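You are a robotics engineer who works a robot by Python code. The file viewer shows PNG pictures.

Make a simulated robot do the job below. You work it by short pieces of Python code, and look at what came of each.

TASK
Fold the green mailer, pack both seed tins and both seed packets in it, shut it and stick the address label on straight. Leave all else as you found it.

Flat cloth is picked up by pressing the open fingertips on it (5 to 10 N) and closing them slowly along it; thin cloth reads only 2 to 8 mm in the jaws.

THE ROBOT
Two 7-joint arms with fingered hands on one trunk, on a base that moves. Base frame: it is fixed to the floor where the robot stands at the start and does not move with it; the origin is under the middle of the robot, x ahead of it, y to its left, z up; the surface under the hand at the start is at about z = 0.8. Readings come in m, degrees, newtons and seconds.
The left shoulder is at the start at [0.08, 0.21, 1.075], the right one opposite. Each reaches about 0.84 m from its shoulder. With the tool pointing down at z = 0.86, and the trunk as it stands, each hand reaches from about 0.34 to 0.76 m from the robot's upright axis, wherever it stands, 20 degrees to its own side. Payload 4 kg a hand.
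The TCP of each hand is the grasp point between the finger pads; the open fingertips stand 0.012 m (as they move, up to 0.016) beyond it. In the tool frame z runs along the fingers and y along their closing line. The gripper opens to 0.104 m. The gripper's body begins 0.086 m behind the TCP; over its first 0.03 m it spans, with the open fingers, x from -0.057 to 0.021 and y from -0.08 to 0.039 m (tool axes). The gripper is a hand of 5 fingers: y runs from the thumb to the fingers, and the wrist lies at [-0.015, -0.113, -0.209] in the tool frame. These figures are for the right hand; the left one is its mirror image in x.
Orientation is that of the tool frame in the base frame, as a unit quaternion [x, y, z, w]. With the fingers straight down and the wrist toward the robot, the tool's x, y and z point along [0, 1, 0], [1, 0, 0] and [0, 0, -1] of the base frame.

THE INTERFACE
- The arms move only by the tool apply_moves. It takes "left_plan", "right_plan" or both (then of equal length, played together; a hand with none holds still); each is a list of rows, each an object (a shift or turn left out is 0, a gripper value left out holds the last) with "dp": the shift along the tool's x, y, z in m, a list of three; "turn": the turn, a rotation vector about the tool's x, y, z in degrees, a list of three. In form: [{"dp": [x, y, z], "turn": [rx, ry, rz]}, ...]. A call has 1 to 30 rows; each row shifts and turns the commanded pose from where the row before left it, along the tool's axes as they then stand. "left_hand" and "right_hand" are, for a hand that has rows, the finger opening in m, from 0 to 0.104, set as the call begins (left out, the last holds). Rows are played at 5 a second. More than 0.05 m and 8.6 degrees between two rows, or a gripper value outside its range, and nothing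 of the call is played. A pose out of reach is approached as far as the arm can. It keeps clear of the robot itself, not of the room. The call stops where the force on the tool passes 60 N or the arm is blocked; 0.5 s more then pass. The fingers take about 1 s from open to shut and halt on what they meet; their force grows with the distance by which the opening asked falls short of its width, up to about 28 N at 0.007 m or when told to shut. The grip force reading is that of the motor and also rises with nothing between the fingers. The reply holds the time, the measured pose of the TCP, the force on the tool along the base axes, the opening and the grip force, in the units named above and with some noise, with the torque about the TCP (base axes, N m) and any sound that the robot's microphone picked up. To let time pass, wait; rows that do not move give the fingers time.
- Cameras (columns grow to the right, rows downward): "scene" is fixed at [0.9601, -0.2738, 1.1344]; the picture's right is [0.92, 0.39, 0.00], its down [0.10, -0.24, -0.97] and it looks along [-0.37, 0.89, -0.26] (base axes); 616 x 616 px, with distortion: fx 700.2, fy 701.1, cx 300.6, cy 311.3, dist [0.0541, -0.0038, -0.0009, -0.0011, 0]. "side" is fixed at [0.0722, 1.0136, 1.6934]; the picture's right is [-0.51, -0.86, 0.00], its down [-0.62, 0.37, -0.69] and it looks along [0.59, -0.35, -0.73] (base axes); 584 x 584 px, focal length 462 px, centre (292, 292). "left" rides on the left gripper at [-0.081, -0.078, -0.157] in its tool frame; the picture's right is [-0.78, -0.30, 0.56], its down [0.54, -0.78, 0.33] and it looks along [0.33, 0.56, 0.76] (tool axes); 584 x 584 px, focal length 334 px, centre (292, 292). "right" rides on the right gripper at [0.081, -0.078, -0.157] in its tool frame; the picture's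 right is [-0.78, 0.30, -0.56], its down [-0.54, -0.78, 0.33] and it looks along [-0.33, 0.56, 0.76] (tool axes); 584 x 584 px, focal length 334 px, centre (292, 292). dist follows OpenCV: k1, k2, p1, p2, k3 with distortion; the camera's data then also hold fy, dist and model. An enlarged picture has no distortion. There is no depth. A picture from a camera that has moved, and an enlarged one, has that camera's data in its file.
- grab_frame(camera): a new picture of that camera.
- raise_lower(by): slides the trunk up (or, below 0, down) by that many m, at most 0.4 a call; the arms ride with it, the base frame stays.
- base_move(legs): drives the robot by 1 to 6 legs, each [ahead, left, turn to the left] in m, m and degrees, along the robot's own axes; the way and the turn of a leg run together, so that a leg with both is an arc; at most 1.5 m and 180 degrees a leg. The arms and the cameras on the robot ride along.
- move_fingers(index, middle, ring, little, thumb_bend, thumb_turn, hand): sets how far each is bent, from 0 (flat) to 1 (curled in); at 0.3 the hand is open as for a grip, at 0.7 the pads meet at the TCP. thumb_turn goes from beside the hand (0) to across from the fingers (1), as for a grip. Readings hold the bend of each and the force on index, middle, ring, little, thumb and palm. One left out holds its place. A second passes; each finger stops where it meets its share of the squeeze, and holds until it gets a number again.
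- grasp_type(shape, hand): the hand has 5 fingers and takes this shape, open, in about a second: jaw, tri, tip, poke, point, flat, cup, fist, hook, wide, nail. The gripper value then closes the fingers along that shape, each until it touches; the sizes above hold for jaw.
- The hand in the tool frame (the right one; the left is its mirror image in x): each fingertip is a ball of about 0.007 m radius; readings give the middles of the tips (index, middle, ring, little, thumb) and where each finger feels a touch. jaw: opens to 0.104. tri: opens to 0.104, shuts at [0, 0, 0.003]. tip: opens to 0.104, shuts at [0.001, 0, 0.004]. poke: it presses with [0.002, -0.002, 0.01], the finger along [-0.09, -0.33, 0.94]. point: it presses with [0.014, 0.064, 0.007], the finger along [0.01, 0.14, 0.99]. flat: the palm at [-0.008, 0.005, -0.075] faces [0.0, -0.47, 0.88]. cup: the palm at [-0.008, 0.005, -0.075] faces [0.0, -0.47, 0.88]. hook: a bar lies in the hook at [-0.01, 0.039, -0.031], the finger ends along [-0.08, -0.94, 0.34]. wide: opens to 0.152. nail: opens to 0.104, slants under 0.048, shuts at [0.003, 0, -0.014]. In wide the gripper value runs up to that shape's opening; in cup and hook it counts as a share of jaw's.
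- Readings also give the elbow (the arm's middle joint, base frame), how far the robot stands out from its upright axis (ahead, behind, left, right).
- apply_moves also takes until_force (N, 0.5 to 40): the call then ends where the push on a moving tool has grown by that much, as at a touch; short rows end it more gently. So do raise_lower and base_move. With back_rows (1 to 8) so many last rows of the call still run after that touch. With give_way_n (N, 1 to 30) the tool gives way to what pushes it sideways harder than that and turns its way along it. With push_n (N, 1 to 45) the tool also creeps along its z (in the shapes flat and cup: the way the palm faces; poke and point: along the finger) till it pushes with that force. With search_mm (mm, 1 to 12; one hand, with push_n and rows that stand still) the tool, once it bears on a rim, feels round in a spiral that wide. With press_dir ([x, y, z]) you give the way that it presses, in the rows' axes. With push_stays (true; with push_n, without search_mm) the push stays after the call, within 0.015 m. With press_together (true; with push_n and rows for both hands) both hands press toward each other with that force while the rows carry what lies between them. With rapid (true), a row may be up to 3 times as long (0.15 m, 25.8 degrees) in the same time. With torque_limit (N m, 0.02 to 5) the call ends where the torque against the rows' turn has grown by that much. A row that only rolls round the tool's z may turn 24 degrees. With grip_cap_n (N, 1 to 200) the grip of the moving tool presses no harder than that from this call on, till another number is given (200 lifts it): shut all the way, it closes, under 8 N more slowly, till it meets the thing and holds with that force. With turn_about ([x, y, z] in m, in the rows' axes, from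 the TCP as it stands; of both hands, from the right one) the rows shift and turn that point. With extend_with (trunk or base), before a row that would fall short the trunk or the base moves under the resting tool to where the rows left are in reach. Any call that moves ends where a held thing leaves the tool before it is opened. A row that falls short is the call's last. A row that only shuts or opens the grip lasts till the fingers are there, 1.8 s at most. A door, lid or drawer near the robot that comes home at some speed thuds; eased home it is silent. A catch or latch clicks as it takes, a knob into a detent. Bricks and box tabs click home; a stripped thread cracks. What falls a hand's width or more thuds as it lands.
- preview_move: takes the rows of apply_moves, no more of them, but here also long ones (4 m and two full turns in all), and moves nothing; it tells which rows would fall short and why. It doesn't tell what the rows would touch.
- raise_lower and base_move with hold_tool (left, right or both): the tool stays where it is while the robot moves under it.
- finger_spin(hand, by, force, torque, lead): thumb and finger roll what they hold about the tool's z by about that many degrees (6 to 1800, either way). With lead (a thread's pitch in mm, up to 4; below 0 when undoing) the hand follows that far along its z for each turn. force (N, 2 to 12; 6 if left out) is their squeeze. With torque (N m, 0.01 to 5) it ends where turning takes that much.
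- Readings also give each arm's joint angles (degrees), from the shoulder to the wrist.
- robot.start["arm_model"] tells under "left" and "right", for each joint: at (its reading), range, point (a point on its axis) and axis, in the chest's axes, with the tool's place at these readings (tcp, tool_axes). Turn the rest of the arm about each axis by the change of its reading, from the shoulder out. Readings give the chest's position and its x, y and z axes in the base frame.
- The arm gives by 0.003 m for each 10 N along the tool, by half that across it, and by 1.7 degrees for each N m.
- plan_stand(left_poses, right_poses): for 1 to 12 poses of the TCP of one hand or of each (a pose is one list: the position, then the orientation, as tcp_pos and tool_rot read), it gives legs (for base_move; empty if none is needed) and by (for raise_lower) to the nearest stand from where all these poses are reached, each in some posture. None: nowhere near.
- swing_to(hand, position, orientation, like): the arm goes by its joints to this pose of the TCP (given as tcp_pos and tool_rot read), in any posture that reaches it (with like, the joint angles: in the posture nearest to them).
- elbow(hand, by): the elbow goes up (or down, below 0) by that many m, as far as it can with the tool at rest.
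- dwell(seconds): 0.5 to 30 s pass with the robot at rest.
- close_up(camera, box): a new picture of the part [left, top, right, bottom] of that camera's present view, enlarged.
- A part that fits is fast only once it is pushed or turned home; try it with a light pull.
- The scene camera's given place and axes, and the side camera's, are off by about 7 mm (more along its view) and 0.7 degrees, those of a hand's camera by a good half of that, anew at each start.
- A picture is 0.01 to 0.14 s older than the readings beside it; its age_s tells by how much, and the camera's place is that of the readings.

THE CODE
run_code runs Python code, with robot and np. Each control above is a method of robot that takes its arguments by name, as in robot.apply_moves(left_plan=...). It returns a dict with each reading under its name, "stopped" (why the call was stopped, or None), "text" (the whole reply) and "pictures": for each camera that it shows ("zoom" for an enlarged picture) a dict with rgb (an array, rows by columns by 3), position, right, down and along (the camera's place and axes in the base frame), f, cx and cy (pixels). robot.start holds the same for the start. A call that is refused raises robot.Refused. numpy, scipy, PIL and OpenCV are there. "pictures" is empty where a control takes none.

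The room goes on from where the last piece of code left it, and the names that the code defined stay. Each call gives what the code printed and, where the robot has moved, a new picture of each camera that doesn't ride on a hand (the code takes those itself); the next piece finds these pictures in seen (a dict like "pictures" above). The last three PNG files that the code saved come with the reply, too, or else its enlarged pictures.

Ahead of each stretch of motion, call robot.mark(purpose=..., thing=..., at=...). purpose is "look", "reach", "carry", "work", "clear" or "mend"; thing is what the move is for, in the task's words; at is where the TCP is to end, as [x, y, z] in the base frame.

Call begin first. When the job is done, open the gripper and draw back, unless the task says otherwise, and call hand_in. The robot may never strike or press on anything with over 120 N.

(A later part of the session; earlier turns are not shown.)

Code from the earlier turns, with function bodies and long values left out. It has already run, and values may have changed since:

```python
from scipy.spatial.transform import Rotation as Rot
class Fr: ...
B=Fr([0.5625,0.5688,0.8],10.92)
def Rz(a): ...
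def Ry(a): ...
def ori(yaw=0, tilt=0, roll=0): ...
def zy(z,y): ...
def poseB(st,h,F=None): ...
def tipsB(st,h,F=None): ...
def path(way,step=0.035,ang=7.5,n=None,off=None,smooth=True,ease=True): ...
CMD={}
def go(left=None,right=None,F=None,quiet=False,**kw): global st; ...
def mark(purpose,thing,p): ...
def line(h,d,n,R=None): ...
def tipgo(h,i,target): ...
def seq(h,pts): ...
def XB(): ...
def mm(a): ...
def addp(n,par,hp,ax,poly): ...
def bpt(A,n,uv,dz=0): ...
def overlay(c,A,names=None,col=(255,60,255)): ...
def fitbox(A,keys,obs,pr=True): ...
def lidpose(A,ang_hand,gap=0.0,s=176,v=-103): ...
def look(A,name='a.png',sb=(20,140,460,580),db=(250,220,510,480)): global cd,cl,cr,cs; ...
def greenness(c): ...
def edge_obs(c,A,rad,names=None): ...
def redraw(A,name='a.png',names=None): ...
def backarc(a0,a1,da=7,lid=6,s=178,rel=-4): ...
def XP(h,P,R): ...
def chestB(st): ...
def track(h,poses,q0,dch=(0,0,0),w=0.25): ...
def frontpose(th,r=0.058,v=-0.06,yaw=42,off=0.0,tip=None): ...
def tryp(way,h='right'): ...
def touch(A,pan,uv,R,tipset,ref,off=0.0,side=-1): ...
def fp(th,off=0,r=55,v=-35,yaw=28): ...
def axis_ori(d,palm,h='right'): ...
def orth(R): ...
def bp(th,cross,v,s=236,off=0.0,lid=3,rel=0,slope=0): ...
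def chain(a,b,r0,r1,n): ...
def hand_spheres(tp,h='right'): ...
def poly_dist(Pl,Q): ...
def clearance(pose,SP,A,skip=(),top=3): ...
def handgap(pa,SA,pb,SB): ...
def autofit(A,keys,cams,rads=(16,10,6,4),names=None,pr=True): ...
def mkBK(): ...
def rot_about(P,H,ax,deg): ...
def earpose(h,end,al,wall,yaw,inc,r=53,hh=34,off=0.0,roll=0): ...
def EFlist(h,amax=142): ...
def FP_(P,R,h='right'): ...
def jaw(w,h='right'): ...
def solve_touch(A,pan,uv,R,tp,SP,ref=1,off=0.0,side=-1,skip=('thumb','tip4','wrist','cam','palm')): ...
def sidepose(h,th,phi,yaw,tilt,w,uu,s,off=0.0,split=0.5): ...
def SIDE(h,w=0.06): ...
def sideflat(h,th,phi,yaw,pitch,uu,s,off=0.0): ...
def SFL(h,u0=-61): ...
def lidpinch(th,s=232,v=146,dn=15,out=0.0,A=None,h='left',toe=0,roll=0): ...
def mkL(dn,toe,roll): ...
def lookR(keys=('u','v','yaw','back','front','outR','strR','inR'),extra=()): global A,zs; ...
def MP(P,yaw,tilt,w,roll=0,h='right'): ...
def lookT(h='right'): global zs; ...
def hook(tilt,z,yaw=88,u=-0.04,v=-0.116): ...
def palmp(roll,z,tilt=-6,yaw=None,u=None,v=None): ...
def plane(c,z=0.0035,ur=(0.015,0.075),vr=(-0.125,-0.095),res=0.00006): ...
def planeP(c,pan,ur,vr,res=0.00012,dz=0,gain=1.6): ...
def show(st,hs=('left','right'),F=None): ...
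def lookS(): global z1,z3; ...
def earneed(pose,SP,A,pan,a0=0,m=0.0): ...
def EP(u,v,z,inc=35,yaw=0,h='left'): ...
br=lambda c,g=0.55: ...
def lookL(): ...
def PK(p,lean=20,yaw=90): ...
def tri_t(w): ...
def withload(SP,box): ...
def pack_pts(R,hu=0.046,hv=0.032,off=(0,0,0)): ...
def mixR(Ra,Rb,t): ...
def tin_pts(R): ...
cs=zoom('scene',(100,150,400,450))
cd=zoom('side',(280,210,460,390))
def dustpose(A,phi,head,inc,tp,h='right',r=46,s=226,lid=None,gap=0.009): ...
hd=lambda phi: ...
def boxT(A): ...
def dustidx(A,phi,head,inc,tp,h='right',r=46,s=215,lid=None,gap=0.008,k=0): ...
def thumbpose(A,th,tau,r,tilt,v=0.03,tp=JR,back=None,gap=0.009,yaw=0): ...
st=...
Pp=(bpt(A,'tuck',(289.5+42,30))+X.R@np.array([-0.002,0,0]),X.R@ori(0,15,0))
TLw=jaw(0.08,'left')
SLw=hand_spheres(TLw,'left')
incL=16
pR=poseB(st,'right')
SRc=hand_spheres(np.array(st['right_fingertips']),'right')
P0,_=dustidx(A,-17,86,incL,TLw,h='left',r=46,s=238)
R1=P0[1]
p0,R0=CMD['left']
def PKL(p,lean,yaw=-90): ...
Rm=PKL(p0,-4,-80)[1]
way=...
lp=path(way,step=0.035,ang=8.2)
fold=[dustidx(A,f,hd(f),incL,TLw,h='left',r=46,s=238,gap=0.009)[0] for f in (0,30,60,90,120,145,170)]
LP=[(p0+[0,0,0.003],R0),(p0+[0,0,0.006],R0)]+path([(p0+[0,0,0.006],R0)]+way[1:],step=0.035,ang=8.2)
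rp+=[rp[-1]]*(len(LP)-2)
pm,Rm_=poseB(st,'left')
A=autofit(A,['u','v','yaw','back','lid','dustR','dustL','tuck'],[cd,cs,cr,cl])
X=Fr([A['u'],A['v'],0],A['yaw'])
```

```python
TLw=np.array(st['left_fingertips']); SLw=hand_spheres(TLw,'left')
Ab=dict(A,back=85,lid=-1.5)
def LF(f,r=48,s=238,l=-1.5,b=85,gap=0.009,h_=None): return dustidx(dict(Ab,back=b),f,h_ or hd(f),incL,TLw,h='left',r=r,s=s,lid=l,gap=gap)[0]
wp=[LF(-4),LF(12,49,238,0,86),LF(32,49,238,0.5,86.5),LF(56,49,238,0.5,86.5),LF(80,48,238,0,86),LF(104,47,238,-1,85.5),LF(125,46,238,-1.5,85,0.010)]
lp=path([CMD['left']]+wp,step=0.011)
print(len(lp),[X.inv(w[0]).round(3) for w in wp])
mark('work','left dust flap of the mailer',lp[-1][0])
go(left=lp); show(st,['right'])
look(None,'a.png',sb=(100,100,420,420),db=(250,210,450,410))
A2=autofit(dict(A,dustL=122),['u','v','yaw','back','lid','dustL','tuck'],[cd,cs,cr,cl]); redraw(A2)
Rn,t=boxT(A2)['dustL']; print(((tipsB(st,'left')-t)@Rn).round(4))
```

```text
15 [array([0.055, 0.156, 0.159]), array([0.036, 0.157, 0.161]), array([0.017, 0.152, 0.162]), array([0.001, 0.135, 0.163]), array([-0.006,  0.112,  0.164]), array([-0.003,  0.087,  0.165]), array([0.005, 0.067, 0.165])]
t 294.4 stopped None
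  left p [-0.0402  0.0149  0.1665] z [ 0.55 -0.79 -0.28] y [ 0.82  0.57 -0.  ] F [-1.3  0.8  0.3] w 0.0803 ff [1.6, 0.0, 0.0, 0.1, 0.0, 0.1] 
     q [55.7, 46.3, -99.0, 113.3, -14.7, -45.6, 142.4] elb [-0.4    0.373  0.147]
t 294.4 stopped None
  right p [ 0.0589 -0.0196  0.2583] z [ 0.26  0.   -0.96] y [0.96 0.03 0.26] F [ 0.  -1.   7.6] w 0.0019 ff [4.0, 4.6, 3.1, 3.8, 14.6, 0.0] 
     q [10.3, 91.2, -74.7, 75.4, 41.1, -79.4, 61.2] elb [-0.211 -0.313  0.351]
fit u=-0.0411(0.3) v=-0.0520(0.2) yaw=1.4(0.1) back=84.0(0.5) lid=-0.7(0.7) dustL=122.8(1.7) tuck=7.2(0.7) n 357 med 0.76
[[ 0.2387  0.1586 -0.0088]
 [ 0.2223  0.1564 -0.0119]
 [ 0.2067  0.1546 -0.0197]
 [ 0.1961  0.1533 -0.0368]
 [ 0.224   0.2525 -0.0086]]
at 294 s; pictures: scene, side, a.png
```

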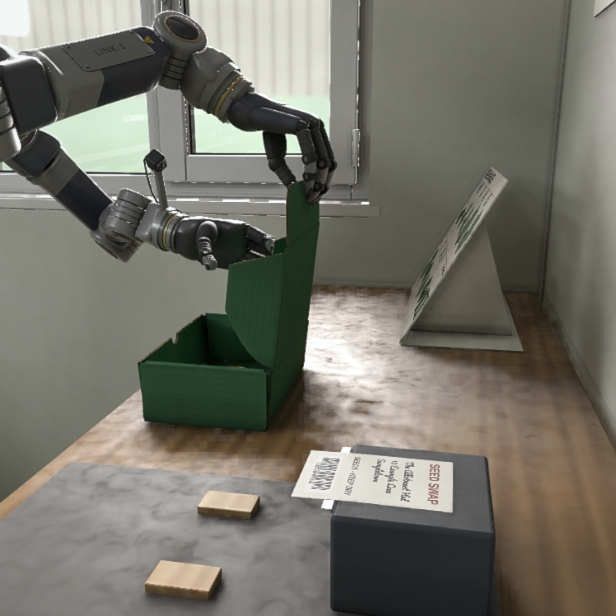

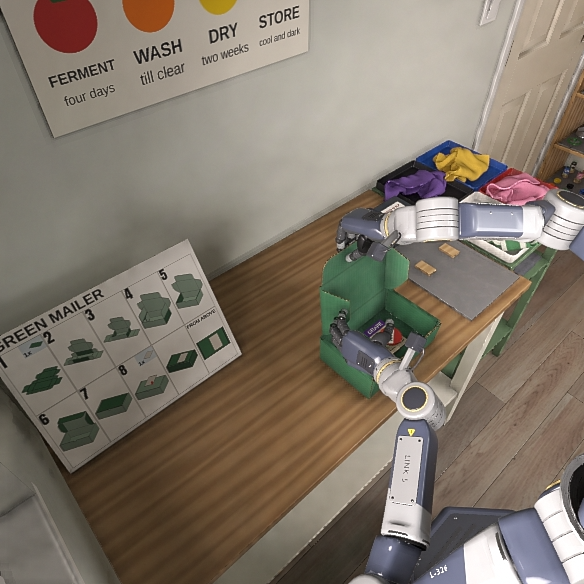

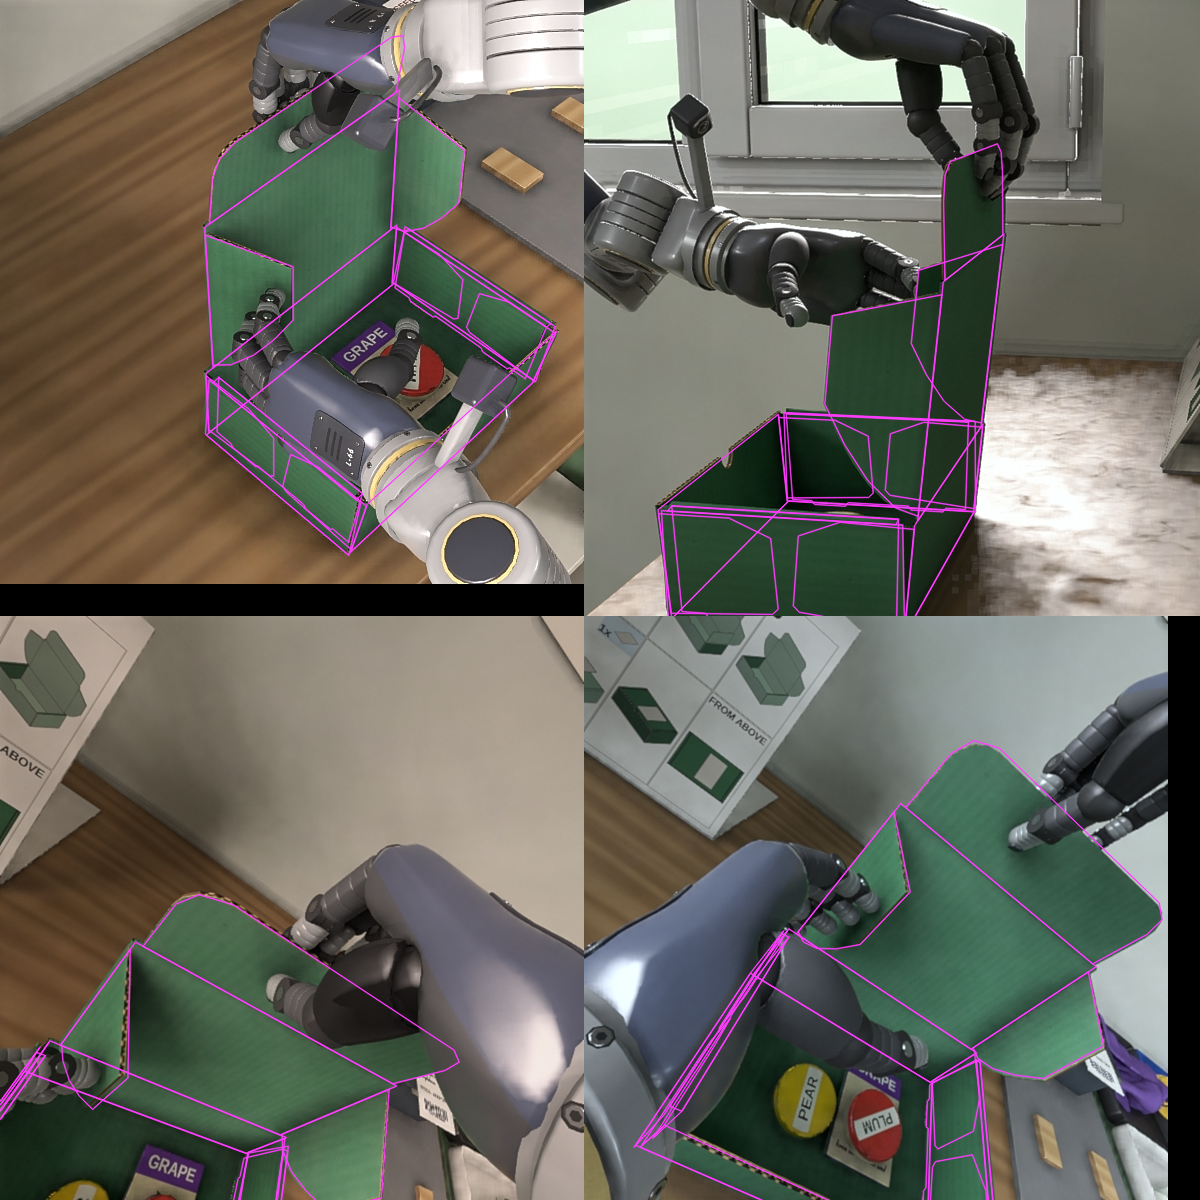

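```python
Ab=dict(A2)
wp=[LF(146,46,243,-1.5,84.5,0.010),LF(163,47,247,-1.5,84.5,0.010),LF(177,49,251,-1.5,84.5,0.010)]
lp=path([CMD['left']]+wp,step=0.010)
print(len(lp),[X.inv(w[0]).round(3) for w in wp],handgap(wp[-1],SLw,poseB(st,'right'),SRc),clearance(wp[-1],SLw,dict(Ab,dustL=177),skip=('tip0','tip1'),top=4))
mark('work','left dust flap of the mailer',lp[-1][0])
go(left=lp); show(st,['right'])
look(None,'a.png',sb=(100,100,420,420),db=(250,210,450,410))
A2=autofit(dict(A2,dustL=172),['u','v','yaw','back','lid','dustL','tuck'],[cd,cs,cr,cl]); redraw(A2)
Rn,t=boxT(A2)['dustL']; print(((tipsB(st,'left')-t)@Rn).round(4))
Rn,t=boxT(A2)['tuck']; print(((tipsB(st,'right')-t)@Rn).round(4))
```

```text
7 [array([0.018, 0.049, 0.169]), array([0.031, 0.038, 0.172]), array([0.042, 0.031, 0.175])] tip0/tip4 66 ['dist0-dustL 6', 'dist0-lid 8', 'dist0-tuck 32', 'dist3-strL 60']
t 296.9 stopped None
  left p [-0.0014 -0.0194  0.1747] z [ 0.66 -0.7  -0.28] y [ 0.73  0.69 -0.  ] F [-1.  -0.4  0.9] w 0.0802 ff [1.3, 0.1, 0.0, 0.0, 0.0, 0.1] 
     q [34.5, 43.9, -85.6, 104.9, -20.8, -59.9, 145.9] elb [-0.346  0.313  0.134]
t 296.9 stopped None
  right p [ 0.0587 -0.0198  0.2584] z [ 0.26  0.   -0.96] y [0.96 0.03 0.26] F [ 1.2 -0.2  8.6] w 0.0015 ff [3.6, 4.3, 2.8, 3.8, 13.4, 0.0] 
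     q [10.3, 91.1, -74.8, 75.5, 41.0, -79.4, 61.3] elb [-0.211 -0.313  0.351]
fit u=-0.0407(0.3) v=-0.0518(0.2) yaw=1.3(0.1) back=84.3(0.5) lid=-0.9(0.7) dustL=128.5(11.2) tuck=7.6(0.7) n 313 med 0.63
dropped ['dustL']
fit u=-0.0407(0.3) v=-0.0517(0.2) yaw=1.4(0.1) back=84.6(0.5) lid=-1.3(0.7) tuck=7.6(0.6) n 311 med 0.73
[[ 0.2509  0.1586 -0.0071]
 [ 0.2342  0.1538 -0.008 ]
 [ 0.2184  0.1476 -0.0127]
 [ 0.2075  0.1358 -0.0248]
 [ 0.2372  0.2289 -0.0679]]
[[ 0.3294  0.036  -0.0064]
 [ 0.3309  0.0191 -0.0054]
 [ 0.3331  0.0029 -0.0061]
 [ 0.3451 -0.0136 -0.0036]
 [ 0.3262  0.0307  0.0071]]
at 297 s; pictures: scene, side, a.png
```

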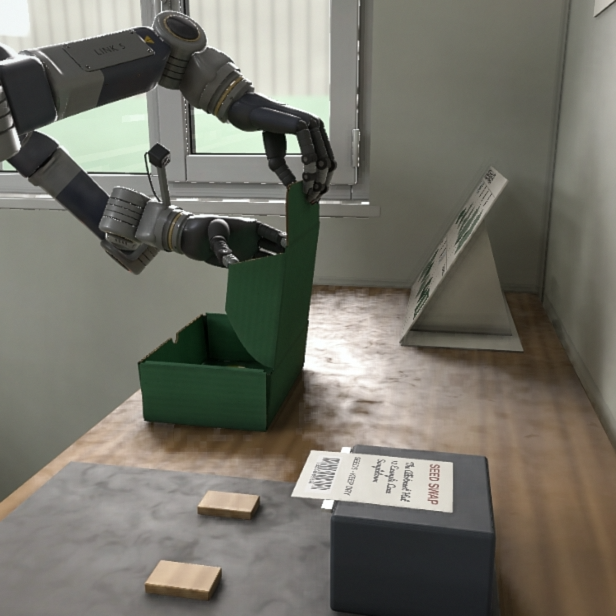

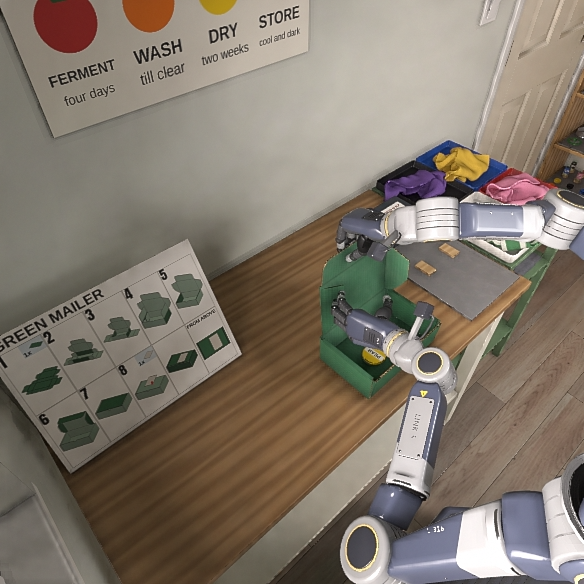

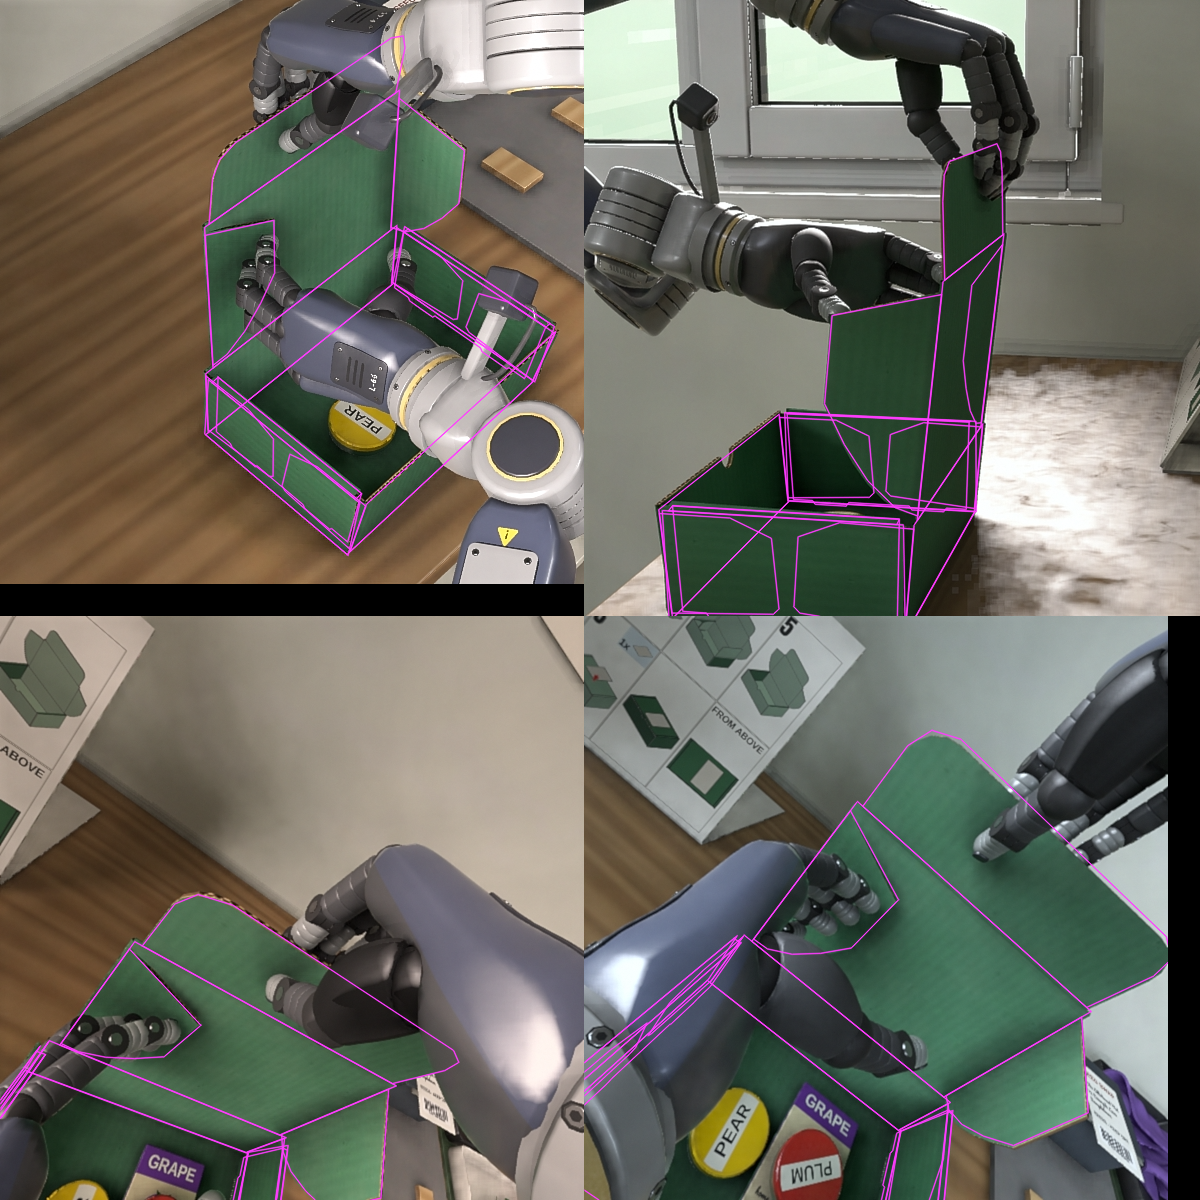

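```python
A=dict(A2); X=Fr([A['u'],A['v'],0],A['yaw'])
Rn,t=boxT(A)['tuck']; pm=poseB(st,'right')[0]; pin=(pm-t)@Rn; pre=CMD['right'][0]-pm; print(pin,pre)
def pinpose(tau,lid,tilt,k,back=None):
    A3=dict(A,tuck=tau,lid=lid,back=back or A['back']); Rn,t=boxT(A3)['tuck']; return (Rn@pin+t+pre*k,X.R@ori(0,tilt,0)),A3
wp=[pinpose(*a)[0] for a in ((13,-0.3,16,1),(22,0.2,18,0.9),(33,0.2,21,0.7),(45,0.2,24,0.5))]
rp=path([CMD['right']]+wp,step=0.006)
print(len(rp),[X.inv(w[0]).round(4) for w in wp],handgap(wp[-1],SRc,poseB(st,'left'),SLw))
mark('work','tuck flap of the mailer',rp[-1][0])
go(right=rp); show(st,['left'])
look(None,'a.png',sb=(100,100,420,420),db=(250,210,450,410))
A2=autofit(dict(A,tuck=44,lid=0,dustL=178),['u','v','yaw','back','lid','tuck'],[cd,cs,cr,cl]); redraw(A2)
Rn,t=boxT(A2)['tuck']; print(((tipsB(st,'right')-t)@Rn).round(4))
```

```text
[ 0.3318  0.0296 -0.0012] [ 0.0007 -0.0003 -0.0057]
7 [array([0.0936, 0.0292, 0.253 ]), array([0.0853, 0.0292, 0.2527]), array([0.0774, 0.0293, 0.2514]), array([0.0696, 0.0294, 0.2481])] wrist/cam 35
t 298.9 stopped None
  right p [ 0.0278 -0.0194  0.2534] z [ 0.41  0.01 -0.91] y [0.91 0.03 0.41] F [3.3 0.3 7.4] w 0.002 ff [7.7, 4.7, 0.9, 0.0, 8.4, 0.0] 
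     q [14.1, 88.8, -79.2, 89.7, 30.0, -81.4, 72.6] elb [-0.216 -0.33   0.343]
t 298.9 stopped None
  left p [-0.0027 -0.0182  0.1741] z [ 0.66 -0.7  -0.28] y [ 0.72  0.69 -0.01] F [-4.1 -0.1 -2.4] w 0.0829 ff [4.1, 0.0, 0.1, 0.1, 0.0, 0.1] 
     q [34.5, 43.8, -85.6, 105.0, -20.8, -60.1, 146.0] elb [-0.347  0.315  0.134]
fit u=-0.0195(0.3) v=-0.0413(0.3) yaw=-10.1(0.1) back=86.6(0.4) lid=11.5(0.8) tuck=14.6(1.0) n 307 med 0.77
dropped ['tuck']
fit u=-0.0196(0.3) v=-0.0416(0.3) yaw=-9.3(0.2) back=98.5(0.9) lid=-15.3(1.2) n 193 med 0.95
[[ 0.3373  0.0359  0.0046]
 [ 0.3381  0.0196  0.004 ]
 [ 0.3409  0.0037  0.0021]
 [ 0.3495 -0.0113 -0.0046]
 [ 0.343   0.0305  0.0163]]
at 299 s; pictures: scene, side, a.png
```

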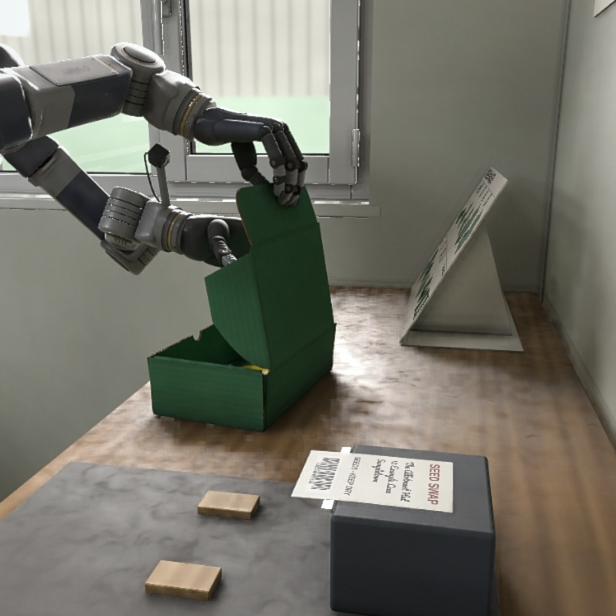

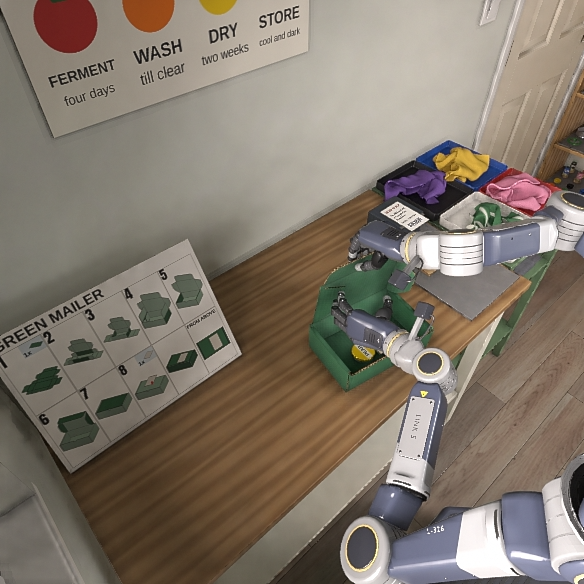

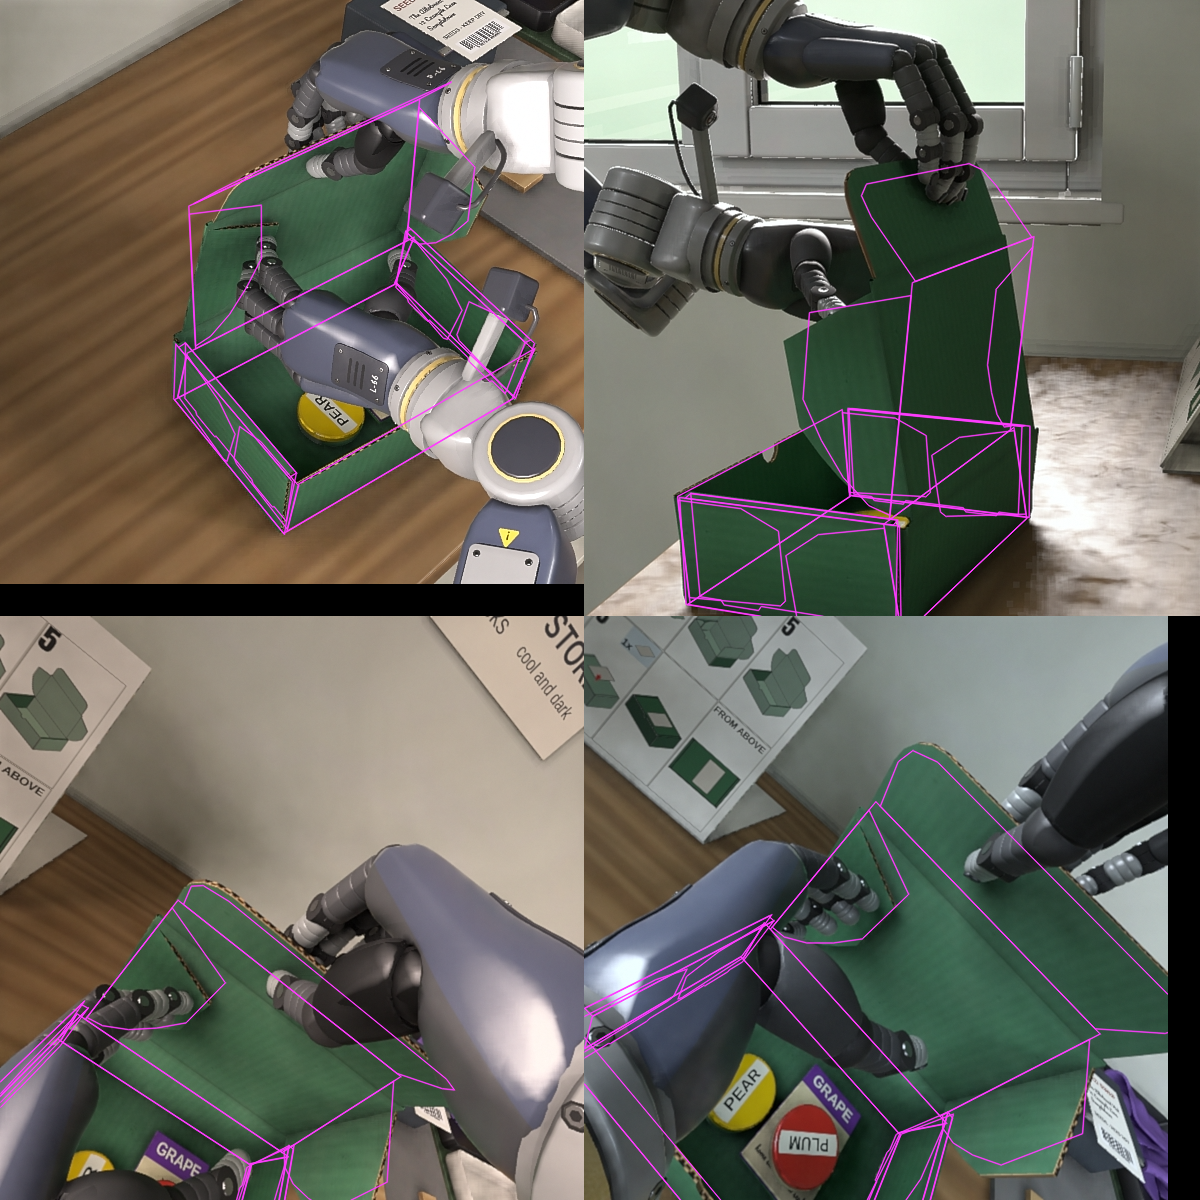

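```python
st=robot.dwell(seconds=1.0); show(st)
A2=autofit(dict(A,u=-0.0195,v=-0.0413,yaw=-10.1,back=86.6,tuck=14.6,lid=11.5,dustL=178),['u','v','yaw','back','lid','tuck','dustR'],[cd,cs,cr,cl],rads=(8,5,3)); redraw(A2)
A=A2; X=Fr([A['u'],A['v'],0],A['yaw'])
def wrench(h):
    F=np.array(st.get(h+'_mean force',st[h+'_contact_force'])); T=np.array(st[h+'_wrist_torque']); return -(X.R.T@B.R.T@F),-(X.R.T@B.R.T@T),X.inv(poseB(st,h)[0])
W={h:wrench(h) for h in ('left','right')}; print(W)
for nm,P,hs in (('tuck',X.inv(bpt(A,'tuck',(289.5,0))),['right']),('lid',X.inv(bpt(A,'lid',(145,0))),['left','right']),('floor centre',np.zeros(3),['left','right'])):
    print(nm,P.round(3),sum(np.cross(W[h][2]-P,W[h][0])+W[h][1] for h in hs).round(3))
for h,n in (('right','tuck'),('left','lid')):
    Rn,t=boxT(A)[n]; print(((tipsB(st,h)-t)@Rn).round(4))
```

```text
t 299.9 stopped None
  left p [-0.0021 -0.0178  0.1735] z [ 0.66 -0.7  -0.28] y [ 0.72  0.69 -0.01] F [-3.5 -0.1 -1.7] w 0.0806 ff [3.0, 0.1, 0.0, 0.0, 0.0, 0.0] 
     q [34.5, 43.9, -85.6, 105.0, -20.7, -60.0, 145.9] elb [-0.347  0.315  0.134]
  right p [ 0.0278 -0.0195  0.2533] z [ 0.42  0.01 -0.91] y [0.91 0.03 0.42] F [2.1 1.2 6.8] w 0.0025 ff [8.5, 4.4, 0.7, 0.0, 9.1, 0.0] 
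     q [14.2, 88.7, -79.3, 90.0, 29.6, -81.5, 72.9] elb [-0.216 -0.333  0.339]
  >> ['left_mean force: [-3.51, -0.48, -1.33]', 'right_mean force: [1.97, 1.01, 7.72]']
fit u=-0.0195(0.3) v=-0.0413(0.2) yaw=-9.8(0.1) back=85.3(0.4) lid=13.9(0.7) tuck=11.7(0.6) dustR=86.9(0.6) n 293 med 0.54
{'left': (array([3.5185, 0.4132, 1.33  ]), array([ 0.0198, -0.0104, -0.07  ]), array([0.0131, 0.0261, 0.1735])), 'right': (array([-1.9888, -0.9724, -7.72  ]), array([0.0204, 0.0196, 0.02  ]), array([0.0429, 0.0296, 0.2533]))}
tuck [ 0.057 -0.     0.215] [-0.171 -0.162  0.092]
lid [0.08  0.    0.073] [-0.019 -0.191 -0.075]
floor centre [0. 0. 0.] [ 0.021  0.43  -0.119]
[[ 0.3275  0.0363 -0.0036]
 [ 0.3273  0.0196 -0.0047]
 [ 0.3287  0.0033 -0.0053]
 [ 0.3405 -0.0113 -0.0098]
 [ 0.3285  0.0305  0.0085]]
[[ 0.2546  0.0623  0.0193]
 [ 0.2391  0.063   0.0255]
 [ 0.2252  0.0686  0.0348]
 [ 0.218   0.0794  0.05  ]
 [ 0.2591 -0.0152  0.0777]]
at 300 s; pictures: scene, side, a.png
```

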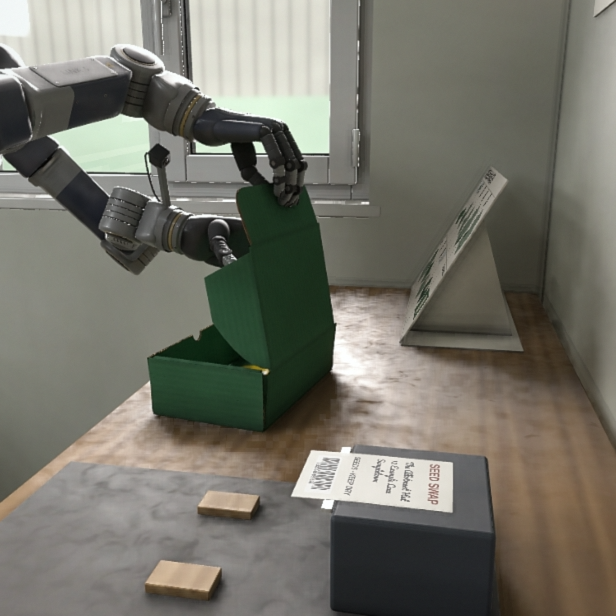

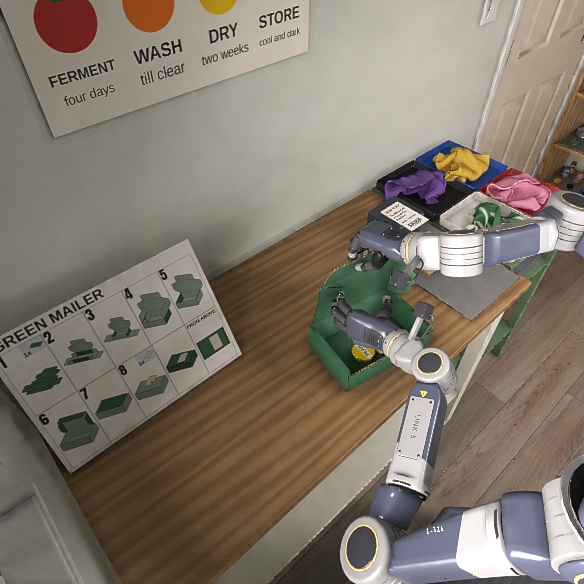

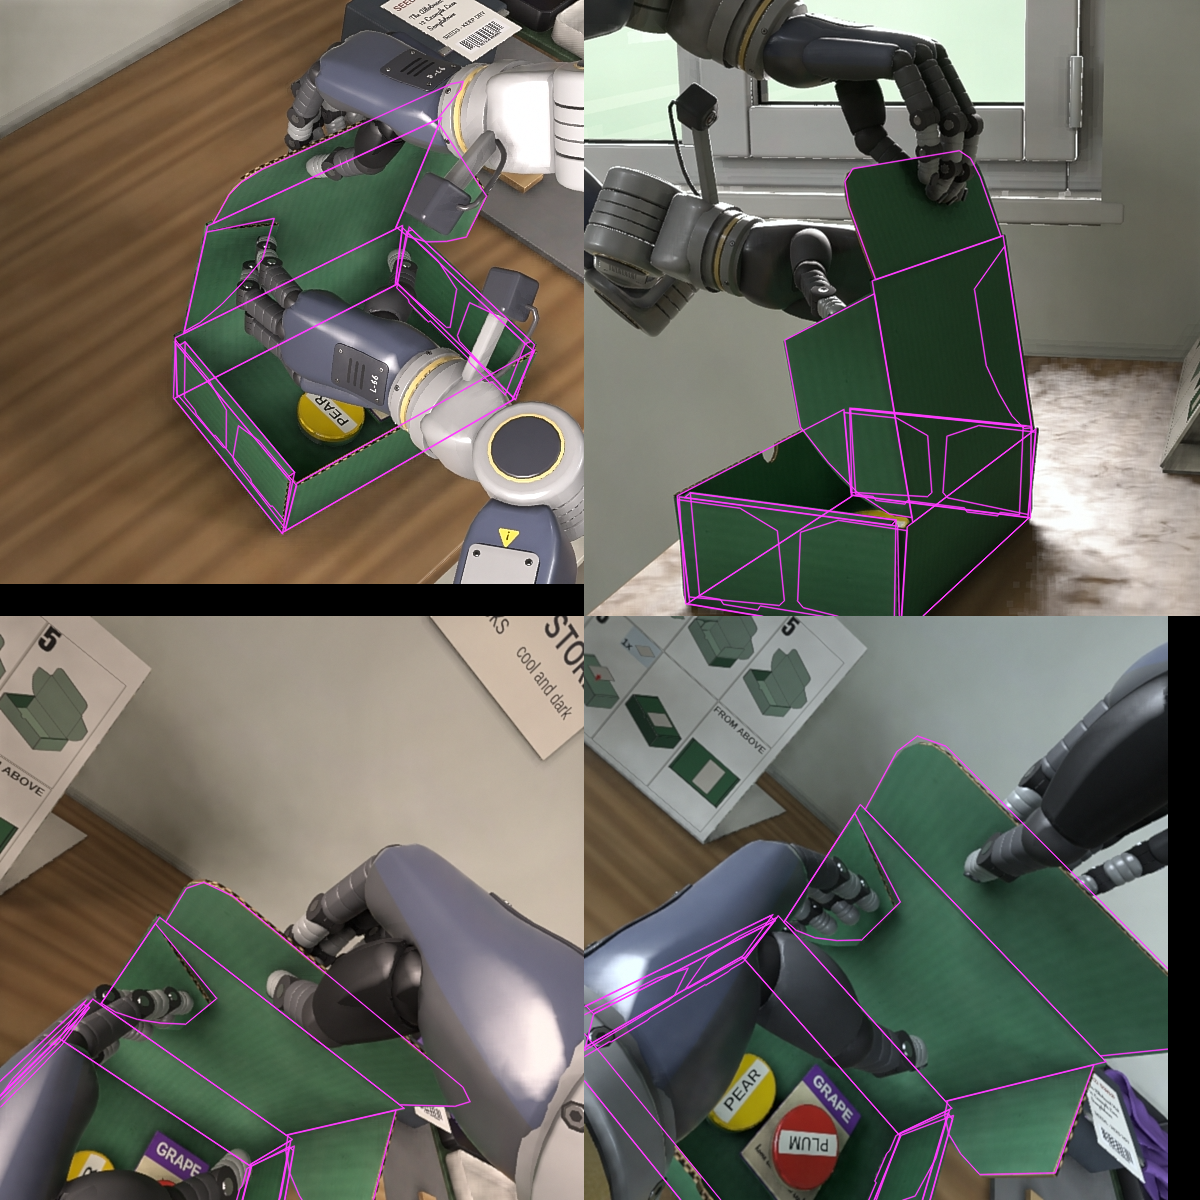

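```python
A['dustL']=170
TLw=np.array(st['left_fingertips']); SLw=hand_spheres(TLw,'left'); SRc=hand_spheres(np.array(st['right_fingertips']),'right')
Rn,t=boxT(A)['tuck']; pm=poseB(st,'right')[0]; pin=(pm-t)@Rn; pre=CMD['right'][0]-pm; print(pin,pre, CMD['left'][0]-poseB(st,'left')[0])
def anvil(s,v,inc_,head,gap=0.010):
    R=Rz(90-head)@EP(0,0,0,inc_,0,'left')[1]; return (bpt(A,'lid',(s,v),gap)-R@TLw[0],R)
def pinpose(tau,lid,tilt,k,yaw=0):
    A3=dict(A,tuck=tau,lid=lid); Rn,t=boxT(A3)['tuck']; return (Rn@pin+t+pre*k,X.R@ori(yaw,tilt,0)),A3
for inc_,head in ((16,37),(2,37),(2,45),(-4,45)):
    PA=anvil(276,30,inc_,head); print(inc_,head,X.inv(PA[0]).round(3),clearance(PA,SLw,dict(A,dustL=160),skip=('tip0',),top=4))
    for tau,tl in ((13,24),(30,24),(45,26),(60,24)):
        P,A3=pinpose(tau,A['lid']-2,tl,0.5,5); print('    ',tau,handgap(P,SRc,PA,SLw),clearance(PA,SLw,dict(A3,dustL=170),skip=('tip0',),top=3))
print(tryp([anvil(276,30,2,42)],'left'))
```

```text
[0.3299 0.0296 0.0011] [ 0.0004 -0.0012 -0.0052] [ 0.0028 -0.0023  0.0012]
16 37 [ 0.017 -0.006  0.196] ['dist1-dustL -1', 'dist0-lid 6', 'dist0-tuck 9', 'tip4-dustR 58']
     13 wrist/cam 4 ['dist1-dustL 7', 'dist0-lid 10', 'dist0-tuck 13']
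     30 wrist/cam -4 ['dist1-dustL 7', 'dist0-lid 10', 'dist0-tuck 13']
     45 wrist/cam -21 ['dist1-dustL 7', 'dist0-lid 10', 'dist0-tuck 12']
     60 wrist/cam -25 ['prox0-tuck 7', 'dist1-dustL 7', 'dist0-lid 10']
2 37 [ 0.018 -0.007  0.195] ['dist1-dustL -2', 'tip1-lid 4', 'dist0-tuck 11', 'tip4-dustR 57']
     13 tip4/dist0 33 ['dist1-dustL 7', 'tip1-lid 8', 'dist0-tuck 15']
     30 tip4/dist0 28 ['dist1-dustL 7', 'tip1-lid 8', 'dist0-tuck 15']
     45 wrist/cam 22 ['dist1-dustL 7', 'tip1-lid 8', 'dist0-tuck 14']
     60 tip0/dist0 14 ['dist1-dustL 7', 'tip1-lid 8', 'dist0-tuck 12']
2 45 [ 0.013 -0.002  0.195] ['dist1-dustL -5', 'tip1-lid 5', 'dist0-tuck 10', 'tip4-dustR 67']
     13 tip4/dist0 33 ['dist1-dustL 5', 'tip1-lid 9', 'dist0-tuck 14']
     30 tip4/dist0 28 ['dist1-dustL 5', 'tip1-lid 9', 'dist0-tuck 14']
     45 tip0/dist0 23 ['dist1-dustL 5', 'tip1-lid 9', 'dist0-tuck 13']
     60 tip0/dist0 15 ['dist1-dustL 5', 'tip1-lid 9', 'dist0-tuck 12']
-4 45 [ 0.013 -0.002  0.194] ['dist1-dustL -6', 'tip1-lid 3', 'dist0-tuck 11', 'palm-front 60']
     13 tip4/dist0 34 ['dist1-dustL 4', 'tip1-lid 7', 'dist0-tuck 15']
     30 tip4/dist0 30 ['dist1-dustL 4', 'tip1-lid 7', 'dist0-tuck 14']
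     45 tip0/dist0 25 ['dist1-dustL 4', 'tip1-lid 7', 'dist0-tuck 14']
     60 tip0/dist0 17 ['dist1-dustL 4', 'tip1-lid 7', 'dist0-tuck 12']
every row is in reach
at 300 s; pictures: scene, side
```

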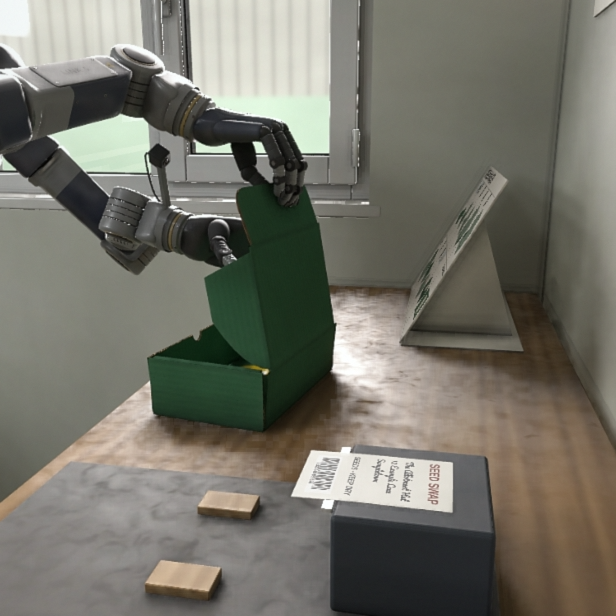

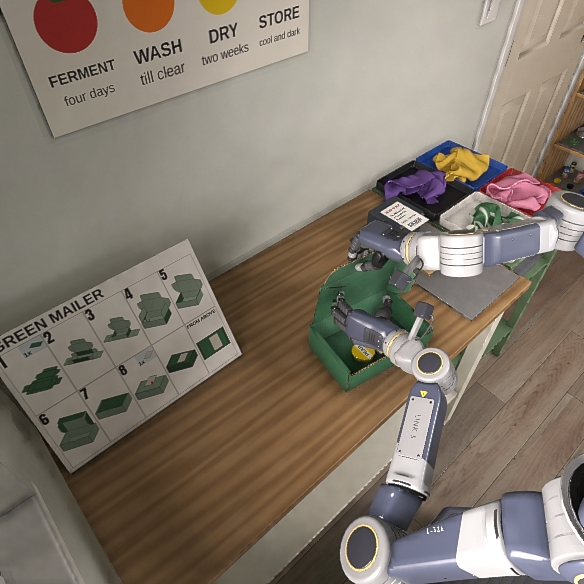

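```python
PA=anvil(277,25,0,35,0.009); PAm=anvil(272,36,5,36,0.020)
lp=path([CMD['left'],PAm,PA],step=0.010,ang=4)
rp=[CMD['right']]*(len(lp)-2)+line('right',X.R@np.array([0.0003,0,-0.0015]),2)
print(len(lp))
mark('work','tuck flap of the mailer',PA[0])
go(left=lp,right=rp,right_hand=0.0,grip_cap_n=22)
look(None,'a.png',sb=(100,100,420,420),db=(250,210,450,410))
A2=autofit(dict(A,dustL=160),['u','v','yaw','back','lid','tuck','dustL'],[cd,cs,cr,cl],rads=(10,6,4)); redraw(A2)
for h,n in (('right','tuck'),('left','lid')):
    Rn,t=boxT(A2)[n]; print(((tipsB(st,h)-t)@Rn).round(4))
```

```text
7
t 301.8 stopped None
  left p [-0.0043 -0.0572  0.1968] z [ 0.71 -0.7   0.  ] y [0.7  0.71 0.  ] F [-3.3  1.3 -0.2] w 0.0816 ff [3.1, 1.3, 0.0, 0.0, 0.0, 0.1] 
     q [22.3, 28.5, -72.8, 98.1, -49.1, -50.3, 160.0] elb [-0.387  0.249  0.085]
  right p [ 0.0275 -0.0221  0.2531] z [ 0.42  0.01 -0.91] y [0.91 0.02 0.42] F [ 2.5 -1.3  8.3] w 0.0006 ff [20.8, 5.5, 1.4, 0.0, 23.2, 0.0] 
     q [14.3, 88.5, -79.4, 89.9, 29.5, -81.6, 73.0] elb [-0.217 -0.336  0.341]
fit u=-0.0171(0.2) v=-0.0418(0.2) yaw=-7.7(0.1) back=84.9(0.5) lid=15.7(0.7) tuck=9.6(0.7) dustL=126.0(12.5) n 341 med 0.67
dropped ['dustL']
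fit u=-0.0171(0.2) v=-0.0417(0.2) yaw=-7.6(0.1) back=85.4(0.4) lid=15.1(0.7) tuck=9.6(0.7) n 339 med 0.72
[[ 0.3268  0.0382 -0.0033]
 [ 0.3268  0.0152 -0.0046]
 [ 0.3285 -0.0016 -0.0044]
 [ 0.3408 -0.0158 -0.0092]
 [ 0.3272  0.0281  0.0082]]
[[ 0.2781  0.0211  0.0116]
 [ 0.2628  0.0212  0.0147]
 [ 0.2465  0.0242  0.0209]
 [ 0.2347  0.0332  0.0344]
 [ 0.2839 -0.0549  0.0695]]
at 302 s; pictures: scene, side, a.png
```

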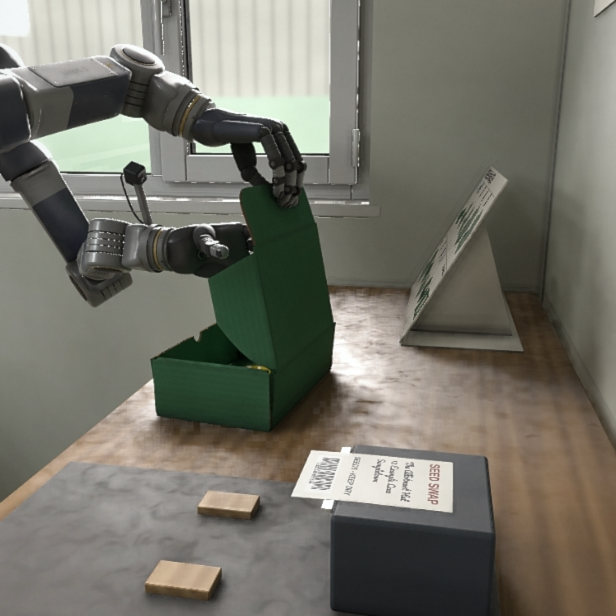

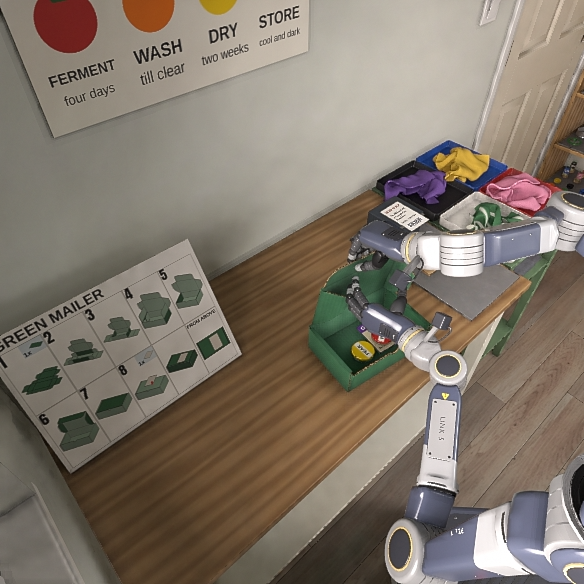

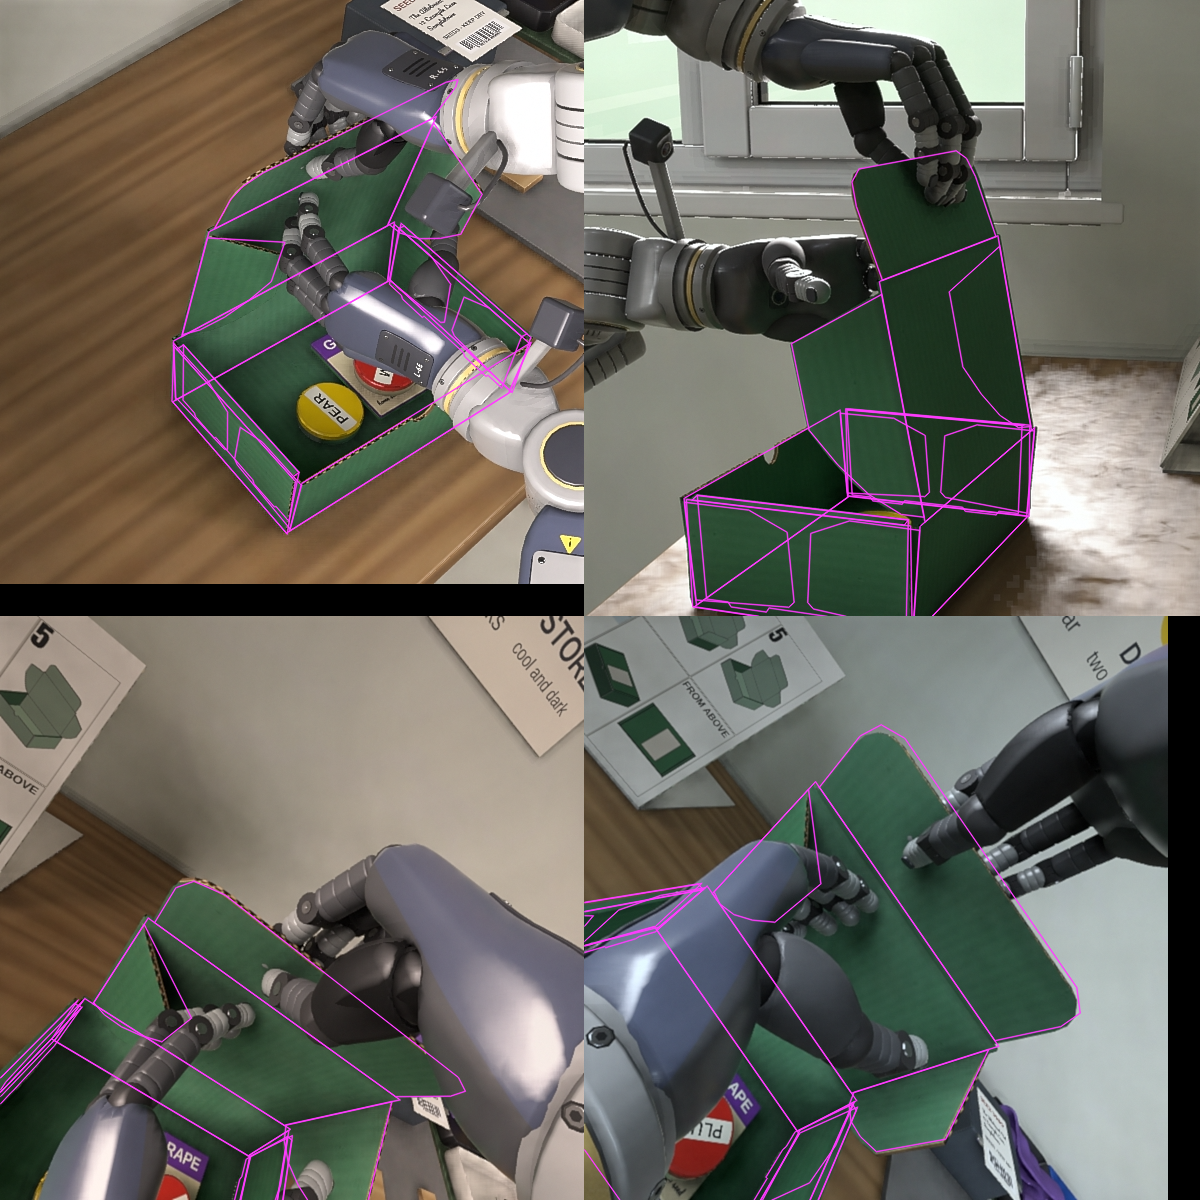

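```python
A=dict(A2,dustL=150); X=Fr([A['u'],A['v'],0],A['yaw'])
Rn,t=boxT(A)['tuck']; pm=poseB(st,'right')[0]; pin=(pm-t)@Rn; pre=CMD['right'][0]-pm; print(pin,pre)
wp=[pinpose(*a)[0] for a in ((16,A['lid'],26,1.1,7),(24,A['lid']-0.5,28,1.1,6),(33,A['lid']-1,30,1.0,5))]
rp=path([CMD['right']]+wp,step=0.005)
print(len(rp),[X.inv(w[0]).round(4) for w in wp],handgap(wp[-1],SRc,poseB(st,'left'),SLw))
mark('work','tuck flap of the mailer',rp[-1][0])
go(right=rp,right_hand=0.0,grip_cap_n=16); show(st,['left'])
look(None,'a.png',sb=(100,100,420,420),db=(250,210,450,410))
A2=autofit(dict(A,tuck=28),['u','v','yaw','back','lid','tuck'],[cd,cs,cr,cl]); redraw(A2)
for h,n in (('right','tuck'),('left','lid')):
    Rn,t=boxT(A2)[n]; print(((tipsB(st,h)-t)@Rn).round(4))
```

```text
[ 0.3296  0.0254 -0.0001] [ 0.001   0.0014 -0.0065]
4 [array([0.0383, 0.027 , 0.2444]), array([0.0348, 0.027 , 0.2422]), array([0.0312, 0.0269, 0.2396])] wrist/cam 14
t 303.1 stopped None
  right p [ 0.0187 -0.0201  0.2454] z [ 0.51 -0.02 -0.86] y [ 0.86 -0.04  0.51] F [3.5 0.7 7. ] w 0.0005 ff [9.3, 5.9, 3.7, 0.0, 11.6, 0.1] 
     q [12.6, 86.7, -83.4, 93.8, 20.1, -86.6, 81.2] elb [-0.215 -0.324  0.335]
t 303.1 stopped None
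  left p [-0.0043 -0.0578  0.1935] z [ 0.71 -0.7  -0.  ] y [ 0.7   0.71 -0.  ] F [-5.   1.  -4.8] w 0.0815 ff [6.2, 0.1, 0.0, 0.0, 0.1, 0.1] 
     q [22.2, 28.3, -72.9, 98.1, -48.9, -50.3, 160.1] elb [-0.387  0.249  0.085]
fit u=-0.0023(0.2) v=-0.0441(0.2) yaw=-12.6(0.1) back=85.2(0.4) lid=22.9(0.7) tuck=14.5(0.7) n 317 med 0.71
[[ 0.325   0.0361 -0.0052]
 [ 0.3269  0.0168 -0.0061]
 [ 0.3289  0.0012 -0.0056]
 [ 0.339  -0.0134 -0.0114]
 [ 0.3284  0.0277  0.0077]]
[[ 0.2801  0.0209  0.0124]
 [ 0.2653  0.0234  0.0162]
 [ 0.2501  0.026   0.0248]
 [ 0.2404  0.034   0.0405]
 [ 0.292  -0.0572  0.0612]]
at 303 s; pictures: scene, side, a.png
```

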